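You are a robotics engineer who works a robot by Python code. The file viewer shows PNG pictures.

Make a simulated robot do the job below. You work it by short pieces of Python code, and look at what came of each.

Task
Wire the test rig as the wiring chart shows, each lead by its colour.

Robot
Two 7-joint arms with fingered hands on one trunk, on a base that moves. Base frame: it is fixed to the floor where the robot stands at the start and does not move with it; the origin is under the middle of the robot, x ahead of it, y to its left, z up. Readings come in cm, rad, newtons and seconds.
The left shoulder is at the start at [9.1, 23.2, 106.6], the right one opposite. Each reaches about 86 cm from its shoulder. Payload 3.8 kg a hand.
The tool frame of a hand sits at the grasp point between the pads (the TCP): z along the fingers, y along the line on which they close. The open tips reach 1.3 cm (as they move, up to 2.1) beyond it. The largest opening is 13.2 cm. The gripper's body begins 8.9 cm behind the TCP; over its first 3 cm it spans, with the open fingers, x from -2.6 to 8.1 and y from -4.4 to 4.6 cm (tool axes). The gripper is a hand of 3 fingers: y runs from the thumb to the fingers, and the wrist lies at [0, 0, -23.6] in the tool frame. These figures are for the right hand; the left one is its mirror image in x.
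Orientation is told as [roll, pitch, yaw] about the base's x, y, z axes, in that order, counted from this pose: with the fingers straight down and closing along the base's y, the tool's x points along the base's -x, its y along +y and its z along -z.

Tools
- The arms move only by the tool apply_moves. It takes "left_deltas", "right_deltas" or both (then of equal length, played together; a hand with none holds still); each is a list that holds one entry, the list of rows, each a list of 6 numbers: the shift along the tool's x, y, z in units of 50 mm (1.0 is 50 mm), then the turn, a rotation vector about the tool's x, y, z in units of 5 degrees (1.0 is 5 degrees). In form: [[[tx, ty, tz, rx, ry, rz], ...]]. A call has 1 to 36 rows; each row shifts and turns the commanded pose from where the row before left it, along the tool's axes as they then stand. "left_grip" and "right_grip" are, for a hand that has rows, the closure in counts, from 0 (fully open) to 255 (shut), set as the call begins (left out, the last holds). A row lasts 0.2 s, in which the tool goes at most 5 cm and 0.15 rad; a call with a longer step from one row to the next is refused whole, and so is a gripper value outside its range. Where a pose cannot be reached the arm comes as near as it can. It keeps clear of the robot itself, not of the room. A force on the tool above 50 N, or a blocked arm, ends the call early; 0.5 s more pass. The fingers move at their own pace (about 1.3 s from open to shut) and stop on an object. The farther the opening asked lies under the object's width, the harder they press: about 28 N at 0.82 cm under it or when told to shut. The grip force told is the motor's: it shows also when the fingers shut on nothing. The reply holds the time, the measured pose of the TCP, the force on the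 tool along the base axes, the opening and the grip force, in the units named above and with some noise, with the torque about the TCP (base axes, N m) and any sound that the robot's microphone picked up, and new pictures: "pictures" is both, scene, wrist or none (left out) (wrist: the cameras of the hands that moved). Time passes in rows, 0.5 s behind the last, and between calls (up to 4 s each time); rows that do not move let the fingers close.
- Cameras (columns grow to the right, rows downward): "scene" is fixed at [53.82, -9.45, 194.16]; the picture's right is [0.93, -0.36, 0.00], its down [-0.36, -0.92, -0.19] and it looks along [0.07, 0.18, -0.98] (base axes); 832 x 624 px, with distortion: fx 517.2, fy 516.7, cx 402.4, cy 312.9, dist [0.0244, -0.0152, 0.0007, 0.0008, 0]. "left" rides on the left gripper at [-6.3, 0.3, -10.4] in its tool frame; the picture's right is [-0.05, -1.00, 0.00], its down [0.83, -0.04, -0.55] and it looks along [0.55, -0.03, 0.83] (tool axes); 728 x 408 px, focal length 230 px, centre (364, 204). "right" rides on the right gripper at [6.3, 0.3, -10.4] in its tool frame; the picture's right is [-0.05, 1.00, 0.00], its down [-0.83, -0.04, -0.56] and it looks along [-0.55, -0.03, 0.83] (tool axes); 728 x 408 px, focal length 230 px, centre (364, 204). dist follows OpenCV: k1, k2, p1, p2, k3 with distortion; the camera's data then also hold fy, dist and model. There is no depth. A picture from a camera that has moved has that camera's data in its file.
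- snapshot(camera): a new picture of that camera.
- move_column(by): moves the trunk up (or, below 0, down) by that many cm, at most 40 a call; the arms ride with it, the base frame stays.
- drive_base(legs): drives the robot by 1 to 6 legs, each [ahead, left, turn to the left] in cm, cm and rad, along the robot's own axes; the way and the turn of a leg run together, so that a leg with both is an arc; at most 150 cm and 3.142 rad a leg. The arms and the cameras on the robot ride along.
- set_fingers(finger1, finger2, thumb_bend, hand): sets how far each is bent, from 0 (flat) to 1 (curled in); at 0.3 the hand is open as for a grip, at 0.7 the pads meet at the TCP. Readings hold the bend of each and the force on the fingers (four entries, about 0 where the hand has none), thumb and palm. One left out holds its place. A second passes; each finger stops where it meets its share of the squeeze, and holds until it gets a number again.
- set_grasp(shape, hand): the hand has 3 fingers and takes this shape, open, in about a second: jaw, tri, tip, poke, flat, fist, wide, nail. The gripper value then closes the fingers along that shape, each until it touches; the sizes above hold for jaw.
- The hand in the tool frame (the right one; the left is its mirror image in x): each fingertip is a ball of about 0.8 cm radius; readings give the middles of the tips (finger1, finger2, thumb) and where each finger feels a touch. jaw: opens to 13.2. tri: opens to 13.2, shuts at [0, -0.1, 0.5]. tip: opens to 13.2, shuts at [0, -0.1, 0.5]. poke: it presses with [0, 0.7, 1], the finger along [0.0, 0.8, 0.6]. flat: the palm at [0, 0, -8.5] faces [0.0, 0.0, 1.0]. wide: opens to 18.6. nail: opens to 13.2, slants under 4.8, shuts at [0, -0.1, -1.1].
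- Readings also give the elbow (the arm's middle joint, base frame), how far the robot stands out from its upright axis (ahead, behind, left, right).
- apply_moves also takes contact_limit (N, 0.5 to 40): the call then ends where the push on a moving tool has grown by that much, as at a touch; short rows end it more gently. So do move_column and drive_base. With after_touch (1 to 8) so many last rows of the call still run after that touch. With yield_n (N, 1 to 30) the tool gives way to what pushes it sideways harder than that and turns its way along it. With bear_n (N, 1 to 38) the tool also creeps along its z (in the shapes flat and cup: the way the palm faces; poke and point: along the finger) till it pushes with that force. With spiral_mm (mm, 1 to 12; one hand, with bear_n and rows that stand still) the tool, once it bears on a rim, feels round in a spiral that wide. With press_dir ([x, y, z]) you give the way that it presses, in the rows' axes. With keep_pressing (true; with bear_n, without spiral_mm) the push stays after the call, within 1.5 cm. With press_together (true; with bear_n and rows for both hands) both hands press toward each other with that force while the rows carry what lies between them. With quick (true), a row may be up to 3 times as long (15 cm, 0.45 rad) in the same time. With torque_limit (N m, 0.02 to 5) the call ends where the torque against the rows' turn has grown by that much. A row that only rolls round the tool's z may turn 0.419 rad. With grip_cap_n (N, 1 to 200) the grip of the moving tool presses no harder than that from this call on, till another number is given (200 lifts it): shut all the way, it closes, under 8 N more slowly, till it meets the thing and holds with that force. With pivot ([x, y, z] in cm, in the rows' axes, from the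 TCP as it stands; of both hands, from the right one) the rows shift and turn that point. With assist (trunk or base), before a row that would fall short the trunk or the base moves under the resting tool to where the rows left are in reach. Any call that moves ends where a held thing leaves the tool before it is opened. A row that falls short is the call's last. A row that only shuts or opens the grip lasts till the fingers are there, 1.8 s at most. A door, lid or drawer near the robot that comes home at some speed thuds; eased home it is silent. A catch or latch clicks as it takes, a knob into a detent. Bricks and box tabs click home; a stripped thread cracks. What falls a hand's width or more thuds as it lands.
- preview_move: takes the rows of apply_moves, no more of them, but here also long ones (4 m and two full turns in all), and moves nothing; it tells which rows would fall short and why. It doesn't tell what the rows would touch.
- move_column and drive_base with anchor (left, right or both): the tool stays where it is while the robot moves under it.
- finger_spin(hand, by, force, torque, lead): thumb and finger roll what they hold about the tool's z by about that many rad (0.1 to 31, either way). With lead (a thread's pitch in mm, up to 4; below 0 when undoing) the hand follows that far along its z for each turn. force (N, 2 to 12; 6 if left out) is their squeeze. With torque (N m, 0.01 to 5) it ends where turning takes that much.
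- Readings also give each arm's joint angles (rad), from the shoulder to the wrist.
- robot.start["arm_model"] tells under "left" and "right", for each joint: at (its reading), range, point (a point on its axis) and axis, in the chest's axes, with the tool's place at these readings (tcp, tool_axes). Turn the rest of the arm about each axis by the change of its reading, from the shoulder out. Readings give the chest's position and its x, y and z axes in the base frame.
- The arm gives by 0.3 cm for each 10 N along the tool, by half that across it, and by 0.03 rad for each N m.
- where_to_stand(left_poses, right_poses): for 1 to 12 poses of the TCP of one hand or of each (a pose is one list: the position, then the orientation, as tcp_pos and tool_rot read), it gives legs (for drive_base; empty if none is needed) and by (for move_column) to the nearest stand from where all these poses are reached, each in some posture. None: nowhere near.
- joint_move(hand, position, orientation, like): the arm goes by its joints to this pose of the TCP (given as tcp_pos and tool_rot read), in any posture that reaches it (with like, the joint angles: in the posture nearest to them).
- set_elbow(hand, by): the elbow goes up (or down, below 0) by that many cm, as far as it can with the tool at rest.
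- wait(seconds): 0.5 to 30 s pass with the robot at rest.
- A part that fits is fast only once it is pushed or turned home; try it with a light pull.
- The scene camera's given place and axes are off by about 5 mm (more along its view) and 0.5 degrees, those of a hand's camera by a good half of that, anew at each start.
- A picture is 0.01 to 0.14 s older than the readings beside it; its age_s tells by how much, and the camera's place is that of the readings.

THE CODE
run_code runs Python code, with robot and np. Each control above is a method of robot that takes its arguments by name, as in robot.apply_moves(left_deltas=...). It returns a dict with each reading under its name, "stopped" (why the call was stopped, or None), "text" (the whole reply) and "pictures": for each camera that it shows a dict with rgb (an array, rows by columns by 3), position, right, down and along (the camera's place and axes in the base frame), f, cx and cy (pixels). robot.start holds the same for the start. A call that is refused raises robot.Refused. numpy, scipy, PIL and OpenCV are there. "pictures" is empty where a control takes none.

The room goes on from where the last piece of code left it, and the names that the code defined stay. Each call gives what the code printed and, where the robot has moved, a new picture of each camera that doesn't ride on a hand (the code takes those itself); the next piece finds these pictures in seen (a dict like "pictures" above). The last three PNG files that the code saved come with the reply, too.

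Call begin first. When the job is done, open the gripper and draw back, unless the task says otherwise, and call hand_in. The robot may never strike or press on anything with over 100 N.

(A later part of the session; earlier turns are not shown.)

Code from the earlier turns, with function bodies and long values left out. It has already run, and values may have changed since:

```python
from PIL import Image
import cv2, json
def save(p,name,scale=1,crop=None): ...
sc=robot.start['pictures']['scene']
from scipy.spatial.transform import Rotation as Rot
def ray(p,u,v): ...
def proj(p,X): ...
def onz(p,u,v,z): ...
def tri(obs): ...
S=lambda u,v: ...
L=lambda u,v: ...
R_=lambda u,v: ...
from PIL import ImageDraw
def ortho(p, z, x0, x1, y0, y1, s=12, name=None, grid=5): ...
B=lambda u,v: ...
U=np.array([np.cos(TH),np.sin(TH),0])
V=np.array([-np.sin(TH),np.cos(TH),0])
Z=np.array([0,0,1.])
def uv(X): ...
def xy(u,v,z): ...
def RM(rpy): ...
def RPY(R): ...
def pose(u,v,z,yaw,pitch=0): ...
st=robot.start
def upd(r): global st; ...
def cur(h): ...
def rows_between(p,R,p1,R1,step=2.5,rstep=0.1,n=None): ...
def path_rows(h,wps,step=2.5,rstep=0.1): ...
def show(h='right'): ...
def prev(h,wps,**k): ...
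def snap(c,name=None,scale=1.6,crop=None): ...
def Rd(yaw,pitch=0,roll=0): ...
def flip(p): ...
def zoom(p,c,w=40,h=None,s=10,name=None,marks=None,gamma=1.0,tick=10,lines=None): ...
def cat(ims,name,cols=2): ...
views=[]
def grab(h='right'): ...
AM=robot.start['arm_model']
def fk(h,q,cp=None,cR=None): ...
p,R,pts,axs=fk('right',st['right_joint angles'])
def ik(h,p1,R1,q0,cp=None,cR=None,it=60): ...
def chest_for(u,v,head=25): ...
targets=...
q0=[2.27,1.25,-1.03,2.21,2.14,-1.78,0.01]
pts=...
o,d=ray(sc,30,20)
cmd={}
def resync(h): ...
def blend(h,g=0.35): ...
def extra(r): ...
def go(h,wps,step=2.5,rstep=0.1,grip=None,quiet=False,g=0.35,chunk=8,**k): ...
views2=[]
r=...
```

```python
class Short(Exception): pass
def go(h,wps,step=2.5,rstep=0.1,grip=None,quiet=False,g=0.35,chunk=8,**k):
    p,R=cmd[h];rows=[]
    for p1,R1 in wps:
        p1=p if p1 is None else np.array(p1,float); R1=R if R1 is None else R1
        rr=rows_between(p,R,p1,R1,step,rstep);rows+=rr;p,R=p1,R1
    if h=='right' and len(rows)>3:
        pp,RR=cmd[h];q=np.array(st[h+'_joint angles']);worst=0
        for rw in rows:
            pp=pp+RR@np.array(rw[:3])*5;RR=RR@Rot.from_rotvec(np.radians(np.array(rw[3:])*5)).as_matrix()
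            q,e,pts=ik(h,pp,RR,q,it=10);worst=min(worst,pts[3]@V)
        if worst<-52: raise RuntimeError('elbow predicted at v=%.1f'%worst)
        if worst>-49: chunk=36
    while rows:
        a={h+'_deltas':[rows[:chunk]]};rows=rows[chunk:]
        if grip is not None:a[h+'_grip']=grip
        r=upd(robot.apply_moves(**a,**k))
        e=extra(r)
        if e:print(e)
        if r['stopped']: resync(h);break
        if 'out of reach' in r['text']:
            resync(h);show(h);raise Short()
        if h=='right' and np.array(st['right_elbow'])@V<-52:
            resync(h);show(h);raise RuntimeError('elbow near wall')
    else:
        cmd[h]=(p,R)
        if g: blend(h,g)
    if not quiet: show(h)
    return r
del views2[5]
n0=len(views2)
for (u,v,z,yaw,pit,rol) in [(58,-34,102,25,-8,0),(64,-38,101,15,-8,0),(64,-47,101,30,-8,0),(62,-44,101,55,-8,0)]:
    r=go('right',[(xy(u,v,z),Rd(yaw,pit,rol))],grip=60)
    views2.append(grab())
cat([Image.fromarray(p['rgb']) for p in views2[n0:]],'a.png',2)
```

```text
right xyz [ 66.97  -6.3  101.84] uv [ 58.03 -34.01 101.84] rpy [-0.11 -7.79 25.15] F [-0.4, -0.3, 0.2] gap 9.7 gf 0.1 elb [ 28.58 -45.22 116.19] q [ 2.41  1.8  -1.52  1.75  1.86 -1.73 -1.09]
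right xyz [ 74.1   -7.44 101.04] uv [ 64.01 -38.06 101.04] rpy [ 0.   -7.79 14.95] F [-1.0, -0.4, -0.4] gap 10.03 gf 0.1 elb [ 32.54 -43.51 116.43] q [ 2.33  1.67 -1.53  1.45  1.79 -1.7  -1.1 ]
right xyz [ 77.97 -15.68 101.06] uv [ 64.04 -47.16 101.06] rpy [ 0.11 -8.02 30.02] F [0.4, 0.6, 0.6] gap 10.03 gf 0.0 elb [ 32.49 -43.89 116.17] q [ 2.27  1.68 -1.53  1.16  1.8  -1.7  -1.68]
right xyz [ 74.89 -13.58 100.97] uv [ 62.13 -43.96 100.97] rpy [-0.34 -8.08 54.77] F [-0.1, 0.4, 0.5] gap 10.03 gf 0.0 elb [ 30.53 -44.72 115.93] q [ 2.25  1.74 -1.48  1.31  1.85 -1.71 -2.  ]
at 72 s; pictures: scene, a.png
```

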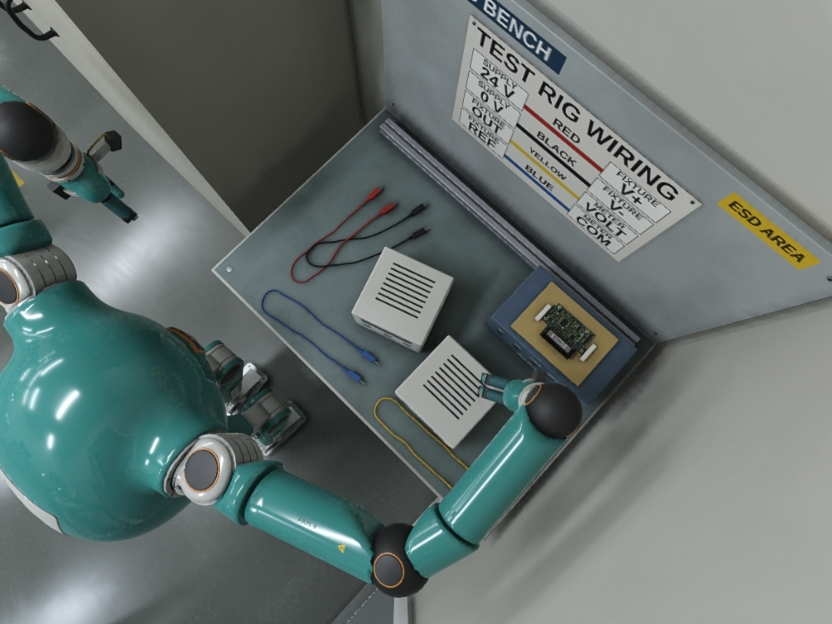

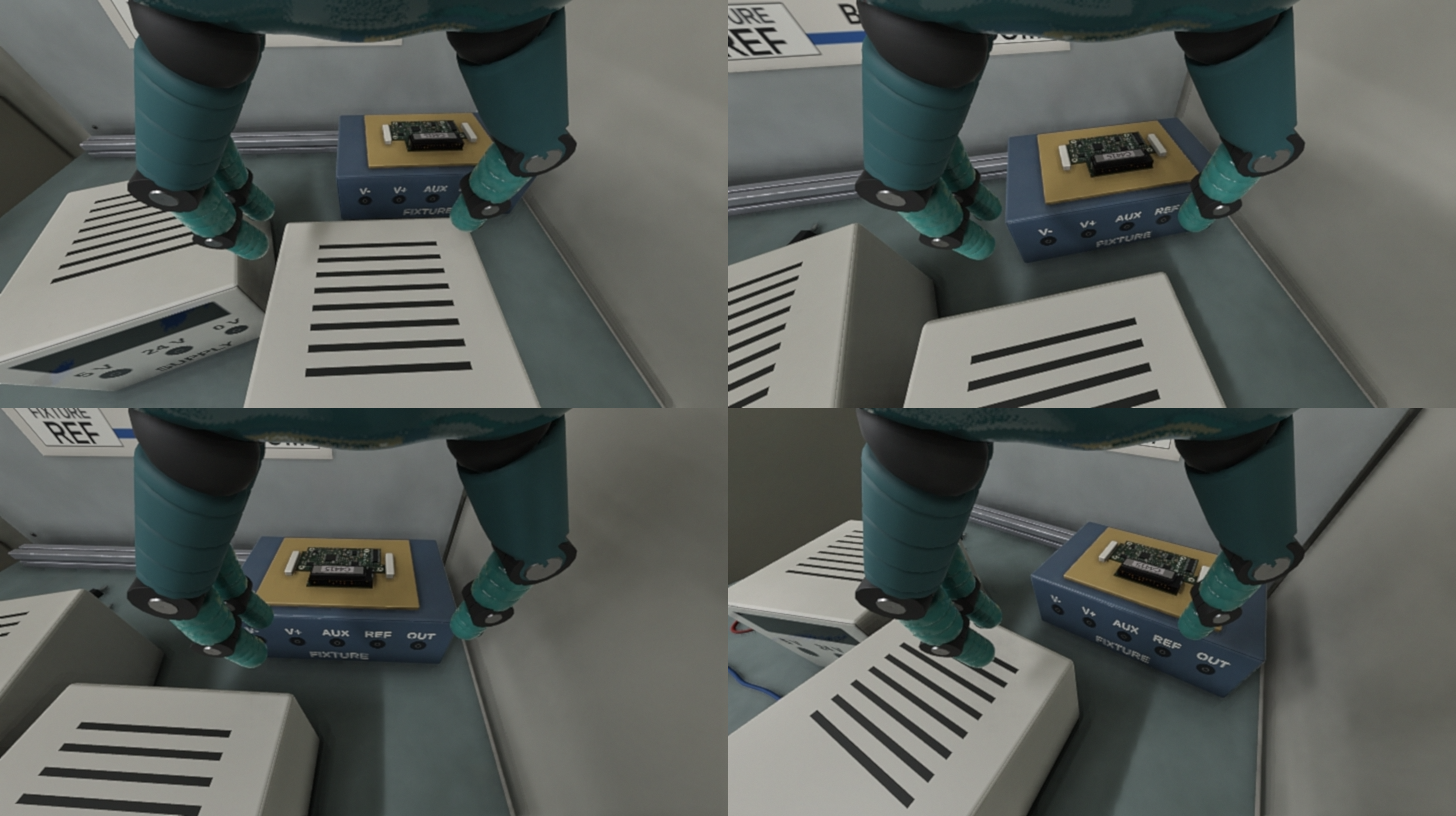

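```python
allv=views+views2
print(len(views),len(views2))
v2=views2
SO={}
SO['5V']=tri([(v2[0],325,215),(v2[1],190,350),(v2[5],315,228)])[0]
SO['24V']=tri([(v2[0],361,204),(v2[1],230,298),(v2[5],351,222)])[0]
SO['0V']=tri([(v2[0],397,193),(v2[1],262,255),(v2[5],389,216)])[0]
SO['AMP']=tri([(v2[0],484,258),(v2[2],306,268),(v2[5],465,306)])[0]
SO['VOLT']=tri([(v2[0],528,258),(v2[2],352,267),(v2[5],527,318)])[0]
SO['COM']=tri([(v2[0],572,257),(v2[2],398,266),(v2[5],597,331)])[0]
SO['V-']=tri([(v2[6],365,201),(v2[7],320,241),(v2[9],329,201)])[0]
SO['V+']=tri([(v2[6],399,199),(v2[7],360,234),(v2[8],297,232),(v2[9],361,214)])[0]
SO['AUX']=tri([(v2[6],433,198),(v2[7],398,226),(v2[8],337,233),(v2[9],396,228)])[0]
SO['REF']=tri([(v2[4],357,90),(v2[8],378,235),(v2[9],434,243)])[0]
SO['OUT']=tri([(v2[4],386,84),(v2[8],418,237),(v2[9],477,260)])[0]
HEAD={k:43.3 for k in ['5V','24V','0V']};HEAD.update({k:25 for k in SO if k not in HEAD})
for k in SO:print(k,uv(SO[k]))
def nrm(k): a=np.radians(HEAD[k]);return np.array([np.cos(a),np.sin(a),0]),np.array([np.sin(a),-np.cos(a),0])
def rect(p,C,ex,ey,w,h,s=25):
    xs=(np.arange(int(2*w*s)+1)/s-w);ys=(np.arange(int(2*h*s)+1)/s-h)
    X,Y=np.meshgrid(xs,ys);Pts=C+X.reshape(-1,1)*ex+Y.reshape(-1,1)*ey
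    m=proj(p,Pts).reshape(*X.shape,2).astype(np.float32)
    return cv2.remap(p['rgb'],m[...,0],m[...,1],cv2.INTER_CUBIC)
def find_sock(p,k,rng=0.9,s=25):
    n,rt=nrm(k);C=SO[k]
    c=proj(p,C)[0];d=C-p['position']
    if not(10<c[0]<718 and 10<c[1]<398) or d@p['along']<0 or d@n/np.linalg.norm(d)<0.2:return None
    a=rect(p,C,rt,-Z,1.12+rng,1.12+rng,s);g=a.astype(np.float32).mean(2)
    t=np.arange(int(2*1.12*s)+1)/s-1.12;rr=np.hypot(*np.meshgrid(t,t))
    T=(rr>0.85).astype(np.float32);T=cv2.GaussianBlur(T,(0,0),2.0)
    mask=((rr<1.12)&(rr>0.5)).astype(np.float32)
    res=cv2.matchTemplate(g,T,cv2.TM_CCOEFF_NORMED,mask=mask);res=np.nan_to_num(res,nan=-1,posinf=-1,neginf=-1)
    j,i=np.unravel_index(res.argmax(),res.shape)
    if not(0<i<res.shape[1]-1 and 0<j<res.shape[0]-1):return None
    sub=lambda a,b,c:0.5*(a-c)/(a-2*b+c)
    x=(i+sub(*res[j,i-1:i+2])-(res.shape[1]-1)/2)/s;y=(j+sub(*res[j-1:j+2,i])-(res.shape[0]-1)/2)/s
    X=C+x*rt-y*Z
    return proj(p,X)[0],float(res.max()),X
D=[];ims=[]
for vi,p in enumerate(allv):
    for k in SO:
        f=find_sock(p,k)
        if f and f[1]>0.8:
            D.append((vi,k,f[0],f[1]));im=Image.fromarray(rect(p,f[2],nrm(k)[1],-Z,1.8,1.8,25));d=ImageDraw.Draw(im)
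            d.text((0,0),'%d %s %.2f'%(vi,k,f[1]),fill=(255,255,0));d.ellipse([45-21,45-21,45+21,45+21],outline=(255,0,0));ims.append(im)
cat(ims,'a.png',14);print(len(D))
```

```text
5 10
5V [ 53.35 -14.18  89.17]
24V [ 54.71 -18.34  89.02]
0V [ 55.91 -22.7   89.21]
AMP [ 47.38 -30.43  88.87]
VOLT [ 47.24 -34.96  88.78]
COM [ 47.15 -39.51  88.71]
V- [ 70.76 -34.75  89.14]
V+ [ 70.88 -39.23  89.04]
AUX [ 70.93 -43.76  88.96]
REF [ 70.93 -48.32  88.89]
OUT [ 71.03 -52.83  88.66]
80
at 72 s; pictures: a.png
```

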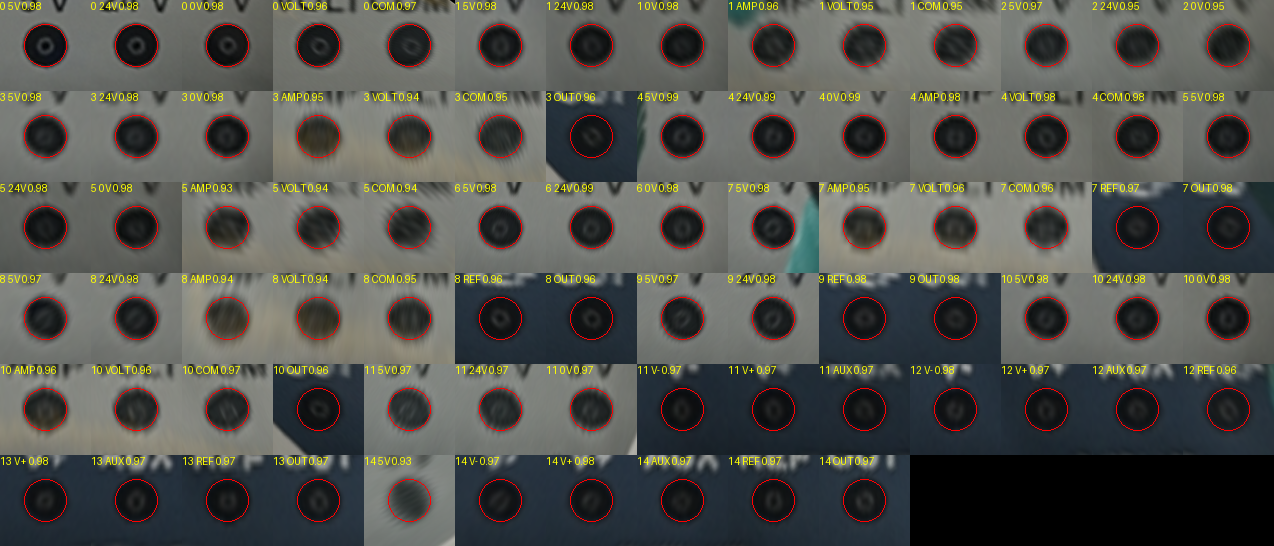

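```python
from scipy.optimize import least_squares
def camR(p):
    M=np.stack([p['right'],p['down'],p['along']],1);return Rot.from_matrix(M).as_matrix()
offs=np.array([p['R'].T@(p['position']-p['tcp']) for p in allv]);print(offs.mean(0),offs.std(0))
rel=Rot.from_matrix([p['R'].T@camR(p) for p in allv]);MR=rel.mean().as_matrix();print(np.round(MR,4),(rel*rel.mean().inv()).as_rotvec().std(0)*1000)
MT=np.array([6.28,0.3,-10.42])
def toolpose(p):
    Rc=camR(p)@MR.T
    R=Rot.from_matrix([Rc,p['R']]).mean().as_matrix()
    return (p['tcp']+p['position']-R@MT)/2,R
TP=[toolpose(p) for p in allv]
boxes={'S':['5V','24V','0V'],'M':['AMP','VOLT','COM'],'F':['V-','V+','AUX','REF','OUT']}
def unpack(x):
    so={};hd={}
    for i,(b,ks) in enumerate(boxes.items()):
        c=x[6+4*i:9+4*i];a=x[9+4*i];rt=np.array([np.sin(a),-np.cos(a),0])
        for j,k in enumerate(ks):so[k]=c+rt*x[18]*(j-(len(ks)-1)/2);hd[k]=np.degrees(a)
    return so,hd
def resid(x):
    so,_=unpack(x);Mt=MT+x[:3];Mr=Rot.from_rotvec(x[3:6]).as_matrix()@MR;e=x[22:].reshape(-1,6);out=[]
    cams=[]
    for vi,(t,R) in enumerate(TP):
        R=R@Rot.from_rotvec(e[vi,3:]).as_matrix();t=t+e[vi,:3]+(np.r_[x[19:21],0] if vi<5 else 0)
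        cams.append((t+R@Mt,R@Mr))
    for vi,k,px,sc_ in D:
        c=cams[vi][1].T@(so[k]-cams[vi][0]);out+=list((np.array([363.5,203.5])+(230.5+x[21])*c[:2]/c[2]-px)/0.25)
    return np.r_[out,x[:3]/0.3,x[3:6]/0.006,(e[:,:3]/0.06).ravel(),(e[:,3:]/0.0016).ravel(),x[19:21]/0.3,x[21]/0.5]
x0=np.zeros(22+6*len(allv))
for i,(b,ks) in enumerate(boxes.items()):x0[6+4*i:9+4*i]=np.mean([SO[k] for k in ks],0);x0[9+4*i]=np.radians(HEAD[ks[0]])
x0[18]=4.5
sol=least_squares(resid,x0,loss='soft_l1',f_scale=2)
x=sol.x;cov=np.linalg.inv(sol.jac.T@sol.jac);sd=np.sqrt(np.diag(cov))
print('mount',x[:3],sd[:3],'rot mrad',x[3:6]*1000,sd[3:6]*1000,'spacing',x[18],'base',x[19:21],'df',x[21])
print('rms px',np.sqrt(np.mean(sol.fun[:2*len(D)]**2))*0.25,'pose',x[22:].reshape(-1,6).std(0)*[1,1,1,1000,1000,1000])
so,hd=unpack(x)
for k in so:print(k,uv(so[k]),round(hd[k],2))
print(sd[6:18])
```

```text
[  6.23   0.3  -10.47] [0.06 0.09 0.09]
[[ 0.05  0.83 -0.55]
 [-1.    0.04 -0.03]
 [ 0.    0.56  0.83]] [1.19 0.96 1.08]
mount [ 0.01 -0.06 -0.34] [0.07 0.06 0.16] rot mrad [ 5.82  3.01 -1.31] [1.23 1.88 1.68] spacing 4.505950848849107 base [ 0.03 -0.  ] df -0.0628518403752277
rms px 0.05977333285328051 pose [0.02 0.02 0.03 0.53 0.34 0.4 ]
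5V [ 53.36 -14.21  89.2 ] 42.34
24V [ 54.71 -18.51  89.2 ] 42.34
0V [ 56.05 -22.81  89.2 ] 42.34
AMP [ 47.23 -30.63  89.21] 24.21
VOLT [ 47.17 -35.14  89.21] 24.21
COM [ 47.11 -39.64  89.21] 24.21
V- [ 70.85 -34.91  89.16] 24.59
V+ [ 70.82 -39.41  89.16] 24.59
AUX [ 70.79 -43.92  89.16] 24.59
REF [ 70.76 -48.43  89.16] 24.59
OUT [ 70.73 -52.93  89.16] 24.59
[0.06 0.06 0.17 0.   0.06 0.05 0.17 0.   0.06 0.06 0.18 0.  ]
at 72 s; pictures: none, as the robot has not moved
```

```python
SO=dict(so);HEAD=dict(hd);MTc=MT+x[:3];MRc=Rot.from_rotvec(x[3:6]).as_matrix()@MR
def setcam(p,t,R):
    q=dict(p);Rc=R@MRc;q['position']=t+R@MTc;q['right'],q['down'],q['along']=Rc.T;q['t']=t;q['Rt']=R;return q
def cal(p):
    return setcam(p,*toolpose(p))
CV=[]
for vi,p in enumerate(allv):
    e=x[22:].reshape(-1,6)[vi];t,R=TP[vi];CV.append(setcam(p,t+e[:3],R@Rot.from_rotvec(e[3:]).as_matrix()))
def look():
    p=grab();t,R=toolpose(p);pc,Rc=cmd['right']
    if np.linalg.norm(pc-t)<0.3:
        t=(t+pc)/2;R=Rot.from_matrix([R,Rc]).mean().as_matrix()
    return setcam(p,t,R)
pb=CV[0]
for zt in [85.9,86.1,86.3]:
    Q=np.array([onz(pb,*q,zt) for q in [(352.3,226.3),(392.3,220.7),(395.5,235.3),(354.5,241.2)]])
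    print(zt,[round(np.linalg.norm(Q[i]-Q[(i+1)%4]),2) for i in range(4)],uv(Q.mean(0)),uv(onz(pb,412,227.5,zt-0.58)),uv(Q[1:3].mean(0)))
go('right',[(xy(54,-34,103),Rd(10,-5)),(xy(44,-19,101),Rd(-60))],grip=150)
pl=[look()]
go('right',[(xy(43.5,-19,92),Rd(-60))],grip=170)
pl.append(look())
cat([Image.fromarray(p['rgb']) for p in pl],'a.png',1)
```

```text
85.9 [np.float64(2.98), np.float64(1.19), np.float64(2.94), np.float64(1.19)] [ 44.27 -18.97  85.9 ] [ 44.7  -21.91  85.32] [ 44.43 -20.44  85.9 ]
86.1 [np.float64(2.94), np.float64(1.18), np.float64(2.9), np.float64(1.17)] [ 44.17 -18.96  86.1 ] [ 44.6  -21.86  85.52] [ 44.33 -20.41  86.1 ]
86.3 [np.float64(2.9), np.float64(1.16), np.float64(2.86), np.float64(1.15)] [ 44.06 -18.94  86.3 ] [ 44.5  -21.81  85.72] [ 44.23 -20.37  86.3 ]
right xyz [ 47.9    1.42 101.11] uv [ 44.01 -18.96 101.11] rpy [  0.23   0.23 -60.05] F [-0.4, -0.5, 0.2] gap 5.52 gf 0.1 elb [ 29.35 -44.29 117.97] q [ 2.52  1.75 -1.41  2.3   2.17 -1.74  1.05]
right xyz [47.4   1.26 91.89] uv [ 43.49 -18.89  91.89] rpy [  0.     0.11 -60.1 ] F [0.7, -0.4, -0.7] gap 4.47 gf 0.1 elb [ 29.1  -45.02 115.73] q [ 2.31  1.79 -1.48  2.47  1.96 -1.52  1.07]
at 78 s; pictures: scene, a.png
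```

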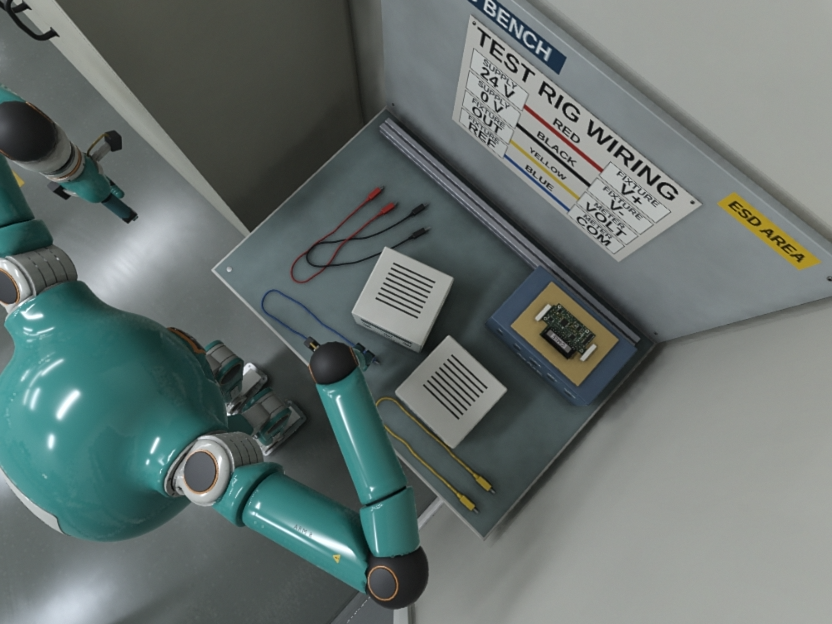

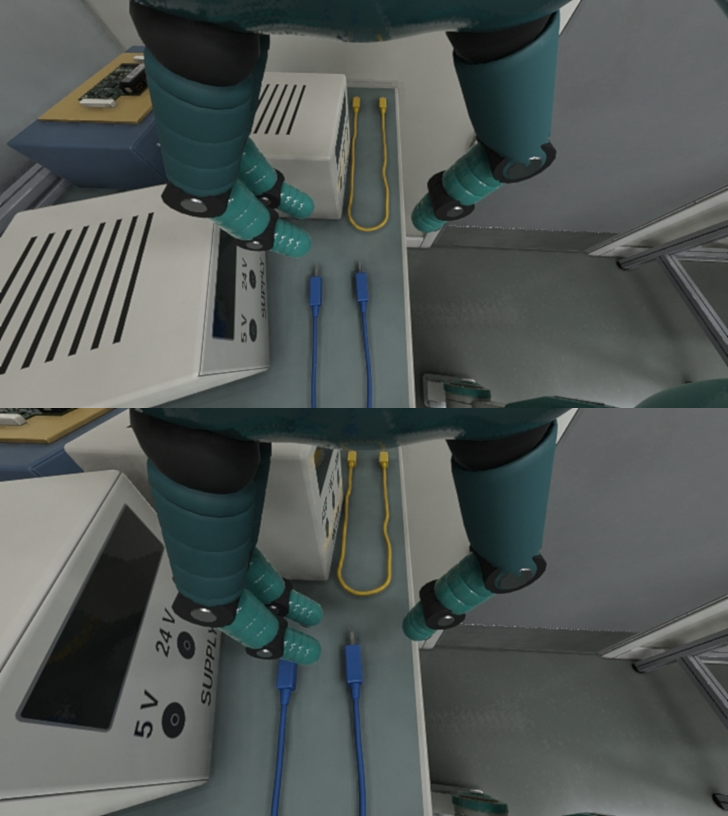

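```python
from scipy.optimize import minimize
from scipy.ndimage import map_coordinates,gaussian_filter
from scipy.spatial import ConvexHull
PL=dict(L=2.95,W=1.18,pin=1.5)
def Rplug(head,pit=0,rol=0): return Rot.from_euler('xyz',np.radians([rol,pit,head])).as_matrix()  # x = pin direction
def corners(c,R,L=None,W=None):
    L=L or PL['L'];W=W or PL['W']
    return c+np.array([[a*L/2,b*W/2,d*W/2] for a in(-1,1) for b in(-1,1) for d in(-1,1)])@R.T
def wire(p,c,R):
    q=proj(p,corners(c,R));ls=[(q[i],q[j]) for i in range(8) for j in range(i) if bin(i^j).count('1')==1]
    a=proj(p,[c+R[:,0]*PL['L']/2,c+R[:,0]*(PL['L']/2+PL['pin']),c-R[:,0]*PL['L']/2,c-R[:,0]*(PL['L']/2+1.1)])
    return ls+[(a[0],a[1]),(a[2],a[3])]
def chan(p,col):
    a=p['rgb'].astype(float);r,g,b=a[...,0],a[...,1],a[...,2];s=r+g+b+30
    I={'blue':(b-(r+g)/2)/s*3,'yellow':((r+g)/2-b)/s*3,'red':(r-(g+b)/2)/s*3,'black':-np.log(s)}[col]
    return gaussian_filter(I,0.5)
def edge_score(p,I,c,R,L=None,W=None):
    q=proj(p,corners(c,R,L,W));h=q[ConvexHull(q).vertices];m=h.mean(0);tot=0
    for a,b in zip(h,np.roll(h,-1,0)):
        e=b-a;l=np.linalg.norm(e)
        if l<0.5:continue
        n=np.array([e[1],-e[0]])/l
        if n@(a-m)<0:n=-n
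        P=a+np.linspace(0.1,0.9,12)[:,None]*e
        i_=P-n*1.0;o_=P+n*1.0
        tot+=l*np.mean(map_coordinates(I,i_[:,::-1].T,order=1,mode='nearest')-map_coordinates(I,o_[:,::-1].T,order=1,mode='nearest'))
    return tot
def fit_table(ps,col,c0,head,freez=False,size=False):
    Is=[chan(p,col) for p in ps]
    def un(x): return c0+np.array([x[0],x[1],x[3] if freez else 0]),Rplug(head+x[2]*20),(PL['L']+x[4] if size else None),(PL['W']+x[5] if size else None)
    f=lambda x:-sum(edge_score(p,I,*un(x)) for p,I in zip(ps,Is))
    best=None
    for d in [(0,0),(.2,0),(-.2,0),(0,.2),(0,-.2)]:
        x0=np.r_[d,0,0,0,0];o=minimize(f,x0,method='Nelder-Mead',options=dict(initial_simplex=np.vstack([x0,x0+0.12*np.eye(6)]),xatol=3e-3,fatol=1e-3,maxiter=700))
        if best is None or o.fun<best.fun:best=o
    c,R,L_,W_=un(best.x);return c,head+best.x[2]*20,L_,W_
c,hd_,L_,W_=fit_table([CV[0],pl[0],pl[1],CV[5],CV[10],CV[1]],'blue',xy(44.2,-18.95,85.6),-58.5,True,True)
print(uv(c),hd_,L_,W_)
cat([zoom(p,proj(p,c)[0],35,25,9,lines=wire(p,c,Rplug(hd_)),gamma=0.7) for p in [CV[0],pl[0],pl[1],CV[10]]],'a.png')
```

```text
[ 44.14 -18.91  85.77] -57.80817416533222 3.0574067479345035 1.1436443375271426
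at 78 s; pictures: a.png
```

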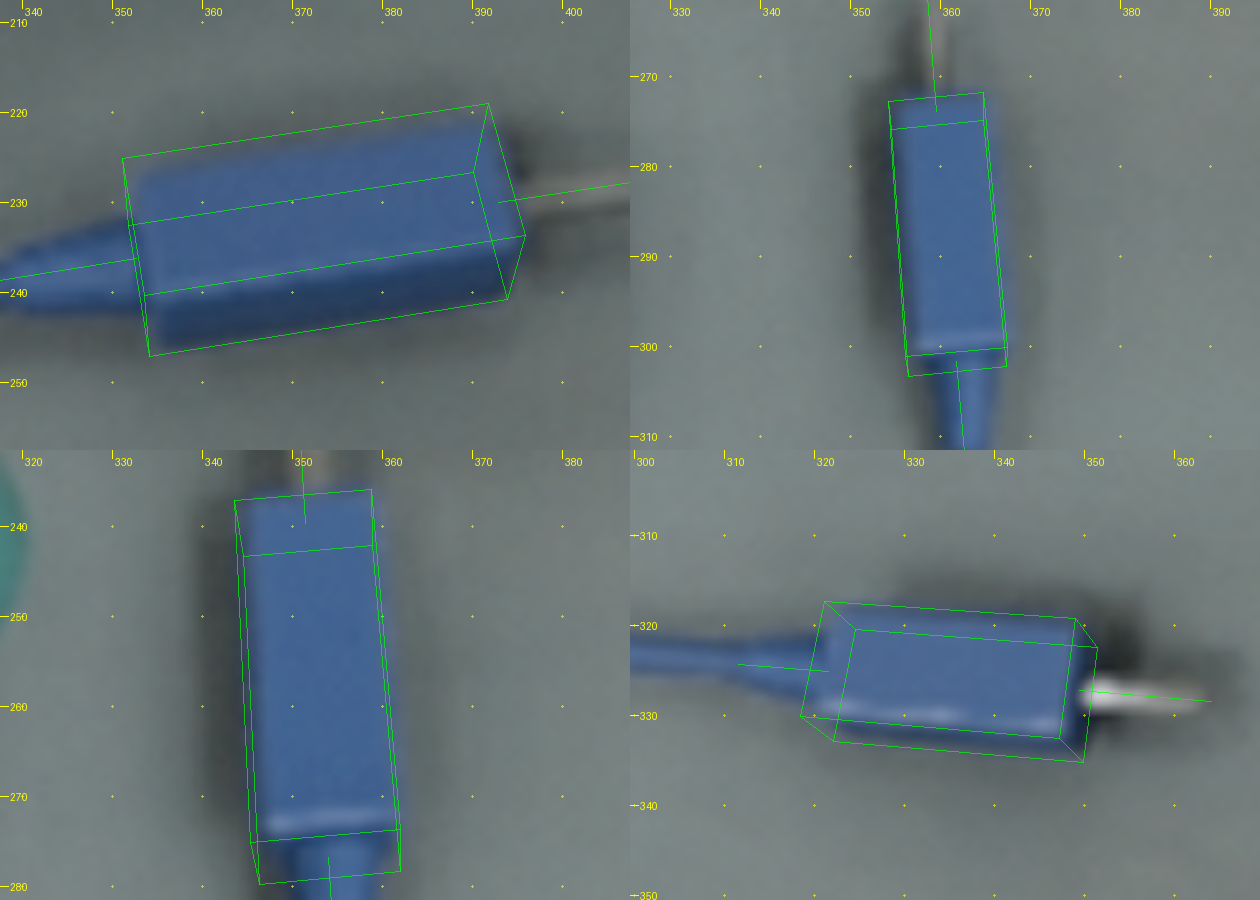

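```python
plug_c,plug_h=c.copy(),hd_
def ax(h): a=np.radians(h);return np.array([np.cos(a),np.sin(a),0])
t=plug_c-0.45*ax(plug_h)
go('right',[(np.r_[t[:2],87.5],Rd(plug_h))],grip=205)
print(st['right_fingertips'])
r=go('right',[(np.r_[t[:2],85.6],None)],step=0.12,contact_limit=2.0)
print(r['text'])
p=look();zoom(p,(363,220),150,90,4,'a.png',tick=20,lines=wire(p,plug_c,Rplug(plug_h)))
```

```text
right xyz [47.7   1.88 87.54] uv [ 44.03 -18.46  87.54] rpy [  0.     0.06 -57.93] F [-0.6, -0.5, 0.0] gap 2.8 gf 0.1 elb [ 30.55 -44.72 115.4 ] q [ 2.29  1.74 -1.63  2.49  1.82 -1.4   1.07]
[[1.17, 2.0, 0.42], [-1.19, 2.03, 0.58], [0.04, -2.1, 0.29]]
STOPPED: stopped in row 11 (right hand): the force on the tool changed by as much as was asked; the commanded pose now lies on the row's line, as far along as the tool got
["stopped in row 11 (right hand): the force on the tool changed by as much as was asked; the commanded pose now lies on the row's line, as far along as the tool got"]
right xyz [47.75  1.98 86.51] uv [ 44.11 -18.39  86.51] rpy [  0.     0.06 -57.93] F [-0.2, -0.1, 1.2] gap 2.5 gf 0.0 elb [ 30.82 -44.7  115.1 ] q [ 2.25  1.74 -1.64  2.5   1.78 -1.38  1.08]
t: 81.6
left_tcp_pos: [22.85, 41.11, 109.79]
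left_tool_rot: [-0.001, 0.0, 0.437]
left_wrist_force: [0.2, 0.6, -0.9]
left_torque: [-0.02, 0.0, 0.01]
left_finger_gap: 2.79
left_grasp_force: 0.0
left_shape: jaw
left_bend: [0.61, 0.61, 0.62]
left_finger forces: [0.0, 0.0, 0.0, 0.0, 0.0, 0.0]
left_fingertips: [[-1.17, 2.21, 0.49], [1.27, 2.21, 0.44], [-0.03, -2.28, 0.38]]
left_joint angles: [2.71, 1.532, -1.218, 2.224, -0.661, 1.859, -0.117]
left_elbow: [6.62, 63.71, 122.5]
right_tcp_pos: [47.75, 1.98, 86.51]
right_tool_rot: [0.0, 0.001, -1.011]
right_wrist_force: [-0.2, -0.1, 1.2]
right_torque: [0.03, -0.02, -0.04]
right_finger_gap: 2.5
right_grasp_force: 0.0
right_shape: jaw
right_bend: [0.62, 0.62, 0.62]
right_finger forces: [0.0, 0.3, 0.0, 0.0, 0.1, 0.1]
right_fingertips: [[1.17, 2.0, 0.42], [-1.17, 2.14, 0.64], [-0.01, -2.21, 0.38]]
right_touch: [-, [-1.31, 1.93, 1.46], -]
right_joint angles: [2.253, 1.737, -1.641, 2.501, 1.784, -1.375, 1.079]
right_elbow: [46.82, -27.49, 115.1]
right joints allow a turn about the tool's z of: [1.92, -4.014]
trunk travel left (down, up): [-35.2, 13.0]
robot x, y, heading: [6.02, 11.02, 0.436]
stands out: [40.3, 28.0, 54.2, 59.1]
chest position: [10.12, 12.81, 105.09]
chest axes: [[0.7936, 0.3692, -0.4835], [-0.4219, 0.9067, -0.0001], [0.4384, 0.204, 0.8753]]
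stopped in row 11 (right hand): the force on the tool changed by as much as was asked; the commanded pose now lies on the row's line, as far along as the tool got
at 82 s; pictures: scene, a.png
```

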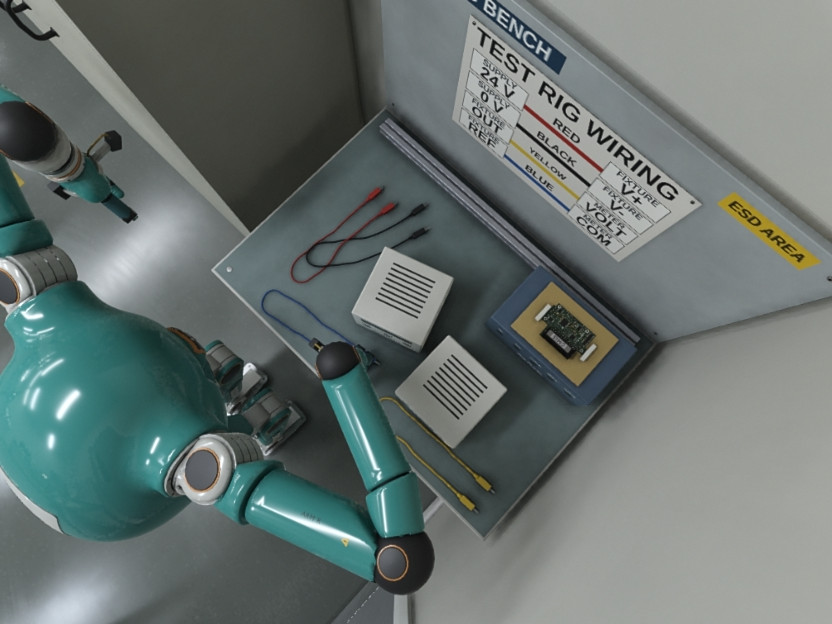

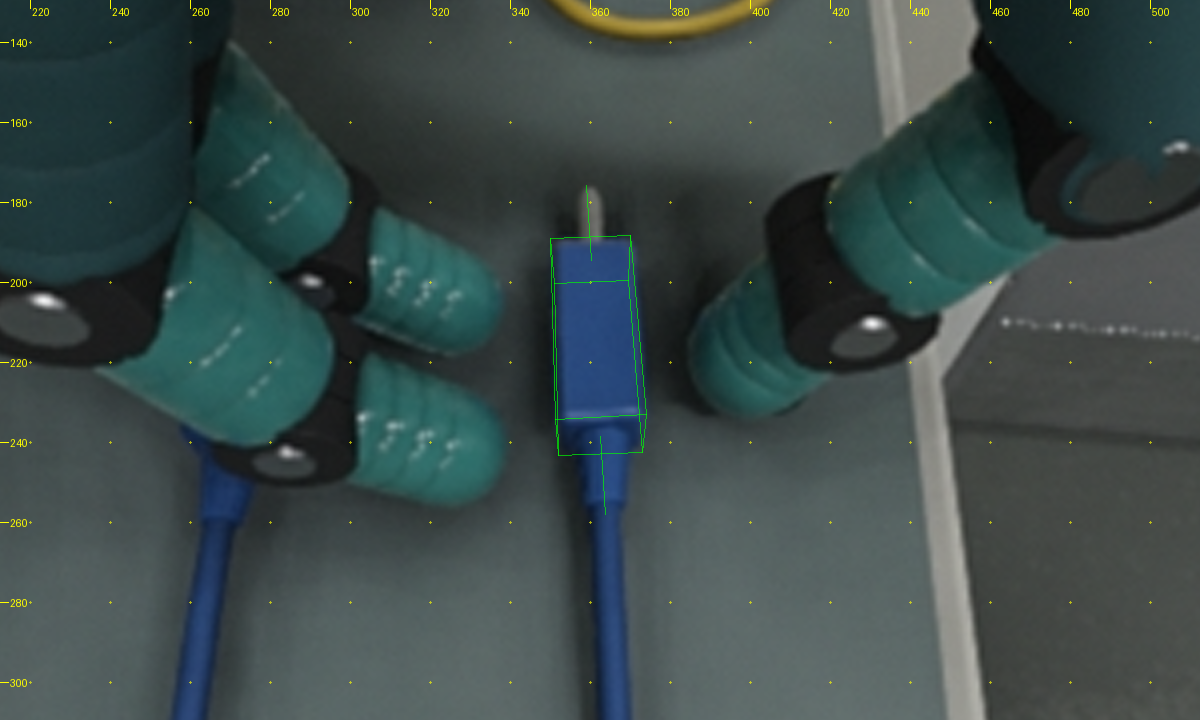

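```python
go('right',[(cmd['right'][0]+[0,0,4],None)],quiet=True)
n,rt=nrm('24V');F0=(SO['5V']+SO['24V'])/2+[0,0,0.7]
go('right',[(F0-6*n+[0,0,2],Rd(HEAD['24V'])),(F0-4*n,None)],grip=232)
print(st['right_fingertips'])
for pit in [0,-8,-16]:
    go('right',[(F0-3.3*n,Rd(HEAD['24V'],pit))],quiet=True)
    r=go('right',[(F0-1.2*n,None)],step=0.12,contact_limit=2.0,quiet=True)
    print(pit,'dist',(F0-cur('right')[0])@n,st['right_wrist_force'],st.get('right_touch'),st['right_finger forces'],st['right_finger_gap'])
    go('right',[(F0-3.3*n,None)],quiet=True)
p=look();print([ (k,find_sock(p,k)[2]-SO[k]) for k in ['5V','24V','0V'] if find_sock(p,k)]);save(p,'a.png',1.5)
```

```text
right xyz [52.86  5.24 89.85] uv [ 50.12 -17.59  89.85] rpy [ 0.29  0.17 42.23] F [0.0, 0.2, 0.0] gap 1.21 gf 0.0 elb [ 34.53 -43.01 115.45] q [ 2.22  1.61 -1.5   2.26  1.87 -1.48 -0.76]
[[1.16, 1.36, 0.54], [-1.23, 1.46, 0.48], [-0.03, -1.54, 0.41]]
STOPPED: stopped in row 13 (right hand): the force on the tool changed by as much as was asked; the commanded pose now lies on the row's line, as far along as the tool got
["stopped in row 13 (right hand): the force on the tool changed by as much as was asked; the commanded pose now lies on the row's line, as far along as the tool got"]
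0 dist 2.110856680690437 [-1.2, -0.8, -0.1] [None, [-2.09, 4.0, -5.14], None] [0.0, 1.3, 0.0, 0.0, 0.1, 0.0] 1.22
STOPPED: stopped in row 14 (right hand): the force on the tool changed by as much as was asked; the commanded pose now lies on the row's line, as far along as the tool got
["stopped in row 14 (right hand): the force on the tool changed by as much as was asked; the commanded pose now lies on the row's line, as far along as the tool got"]
-8 dist 1.9474128674313658 [-0.1, -0.9, 0.4] [None, [-1.78, 1.7, 0.5], None] [0.0, 1.0, 0.1, 0.1, 0.0, 0.0] 1.27
STOPPED: stopped in row 14 (right hand): the force on the tool changed by as much as was asked; the commanded pose now lies on the row's line, as far along as the tool got
["stopped in row 14 (right hand): the force on the tool changed by as much as was asked; the commanded pose now lies on the row's line, as far along as the tool got"]
-16 dist 2.1230145949282644 [-0.8, -0.8, 0.7] [None, [-1.82, 1.25, 0.98], None] [0.0, 1.5, 0.1, 0.0, 0.0, 0.0] 1.13
[('5V', array([-0.52,  0.57, -0.54])), ('24V', array([ 0.01, -0.01,  0.04]))]
at 101 s; pictures: scene, a.png
```

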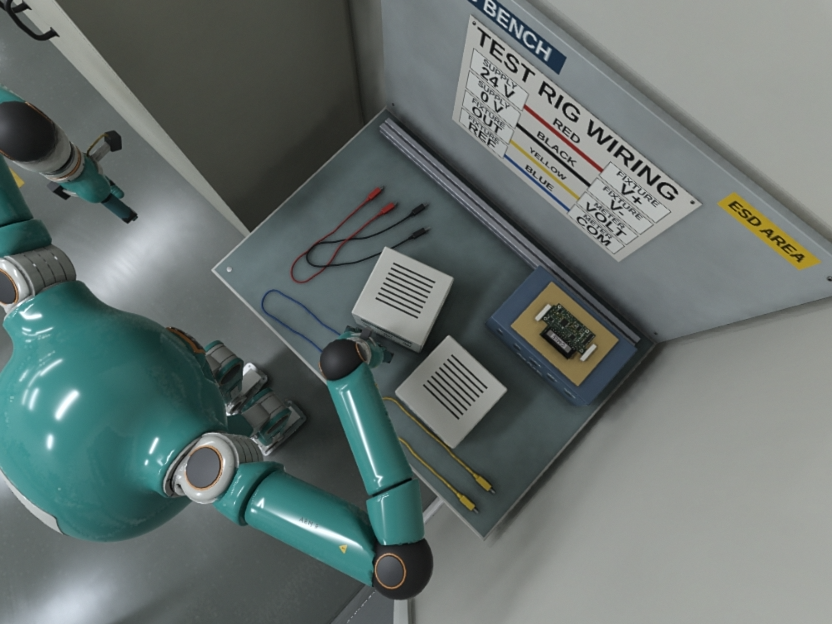

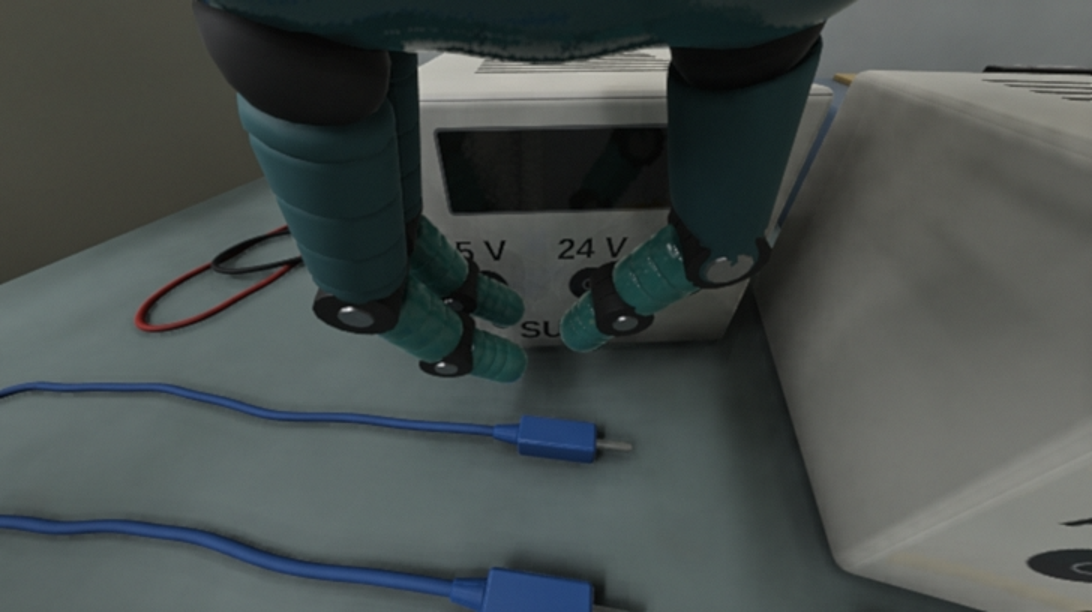

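```python
go('right',[(F0-5*n+[0,0,2],Rd(42,-5)),(xy(46,-20,101),Rd(25,-3)),(xy(45,-40,101),Rd(-30,-3)),(xy(44,-50,101),Rd(-62,-5))],grip=180)
pl=[look()]
go('right',[(xy(45,-51.5,91),Rd(-62,-3))])
pl.append(look())
cat([Image.fromarray(p['rgb']) for p in pl],'a.png',1)
```

```text
right xyz [ 60.99 -26.7  100.79] uv [ 43.99 -49.97 100.79] rpy [ -0.23  -4.47 -62.11] F [-0.1, 0.0, -0.5] gap 3.81 gf 0.0 elb [ 16.02 -47.09 113.82] q [ 2.21  2.2  -1.39  1.74  1.77 -1.9  -0.01]
right xyz [ 62.55 -27.63  90.79] uv [ 45.01 -51.48  90.79] rpy [ -0.23  -2.75 -62.11] F [-0.5, 0.7, -0.4] gap 3.82 gf 0.1 elb [ 15.46 -46.9  113.77] q [ 2.09  2.22 -1.62  1.77  1.77 -1.56 -0.06]
at 107 s; pictures: scene, a.png
```

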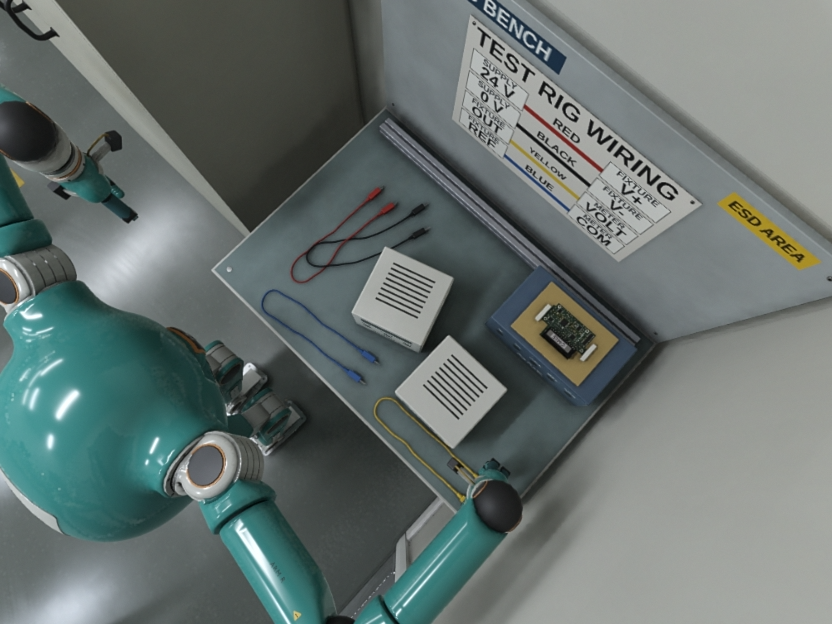

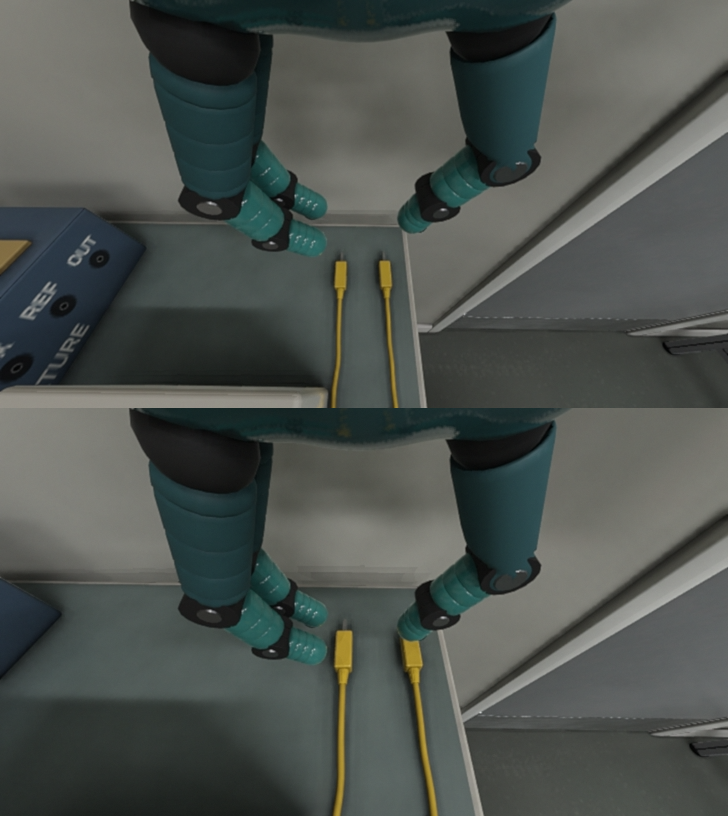

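```python
ZT=85.05;ZC=85.66
c0=onz(pl[1],344,650-408,ZC)
c,h_,_,_=fit_table([pl[1],pl[0],CV[7],CV[9]],'yellow',c0,-64);print(uv(c),h_)
plug_c,plug_h=c,h_
cat([zoom(p,proj(p,c)[0],35,35,7,lines=wire(p,c,Rplug(h_)),gamma=0.7) for p in [pl[0],pl[1],CV[7],CV[9]]],'a.png')
print('meter edge',uv(onz(pl[0],322,388,97)),uv(onz(pl[0],10,387,97)))
print('table edge right',uv(onz(pl[0],400,227,ZT)),uv(onz(pl[1],100,582-408,ZT)))
```

```text
[ 46.5  -52.63  85.66] -64.26761257317638
meter edge [ 45.85 -42.71  97.  ] [ 60.7  -42.75  97.  ]
table edge right [ 38.96 -59.36  85.05] [ 70.16 -60.08  85.05]
at 107 s; pictures: a.png
```

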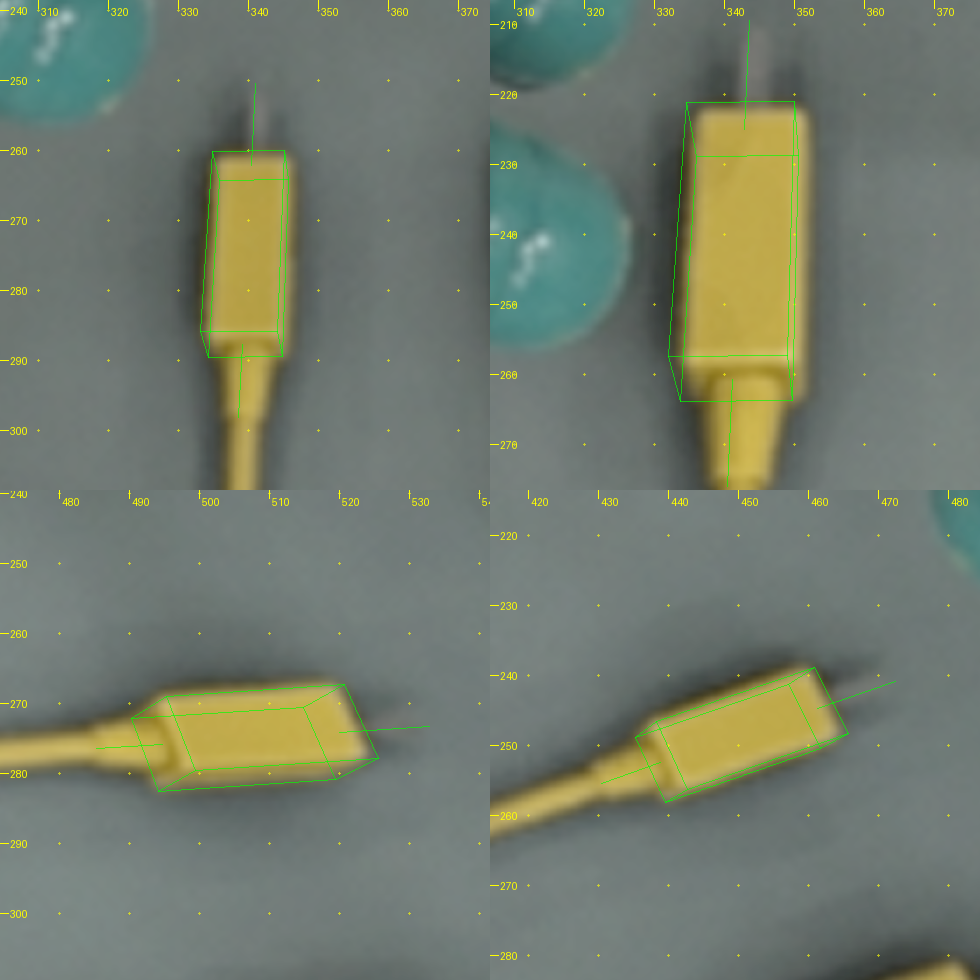

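```python
SH=0.48;PIT=-3
def grasp_xy(c,h): return (c-SH*ax(h))[:2]
def refit(col,name='a.png',p=None):
    global plug_c,plug_h
    p=p or look()
    c,h,_,_=fit_table([p],col,plug_c,plug_h)
    print('refit',uv(c),round(h,1),'d',c-plug_c);plug_c,plug_h=c,h
    if name: zoom(p,(363,215),110,75,5,name,tick=20,lines=wire(p,c,Rplug(h)),gamma=0.7)
    return p
go('right',[(np.r_[grasp_xy(plug_c,plug_h),91],Rd(plug_h,PIT))],grip=205,quiet=True)
r=go('right',[(np.r_[grasp_xy(plug_c,plug_h),87.4],None)],step=0.4,contact_limit=3)
p=refit('yellow')
```

```text
right xyz [ 64.15 -27.41  87.35] uv [ 46.56 -51.95  87.35] rpy [  0.23  -3.27 -64.17] F [-0.4, 0.5, 0.3] gap 2.53 gf 0.0 elb [ 16.74 -47.32 114.2 ] q [ 2.03  2.18 -1.68  1.75  1.76 -1.43 -0.03]
refit [ 46.62 -52.52  85.66] -63.5 d [0.06 0.15 0.  ]
at 110 s; pictures: scene, a.png
```

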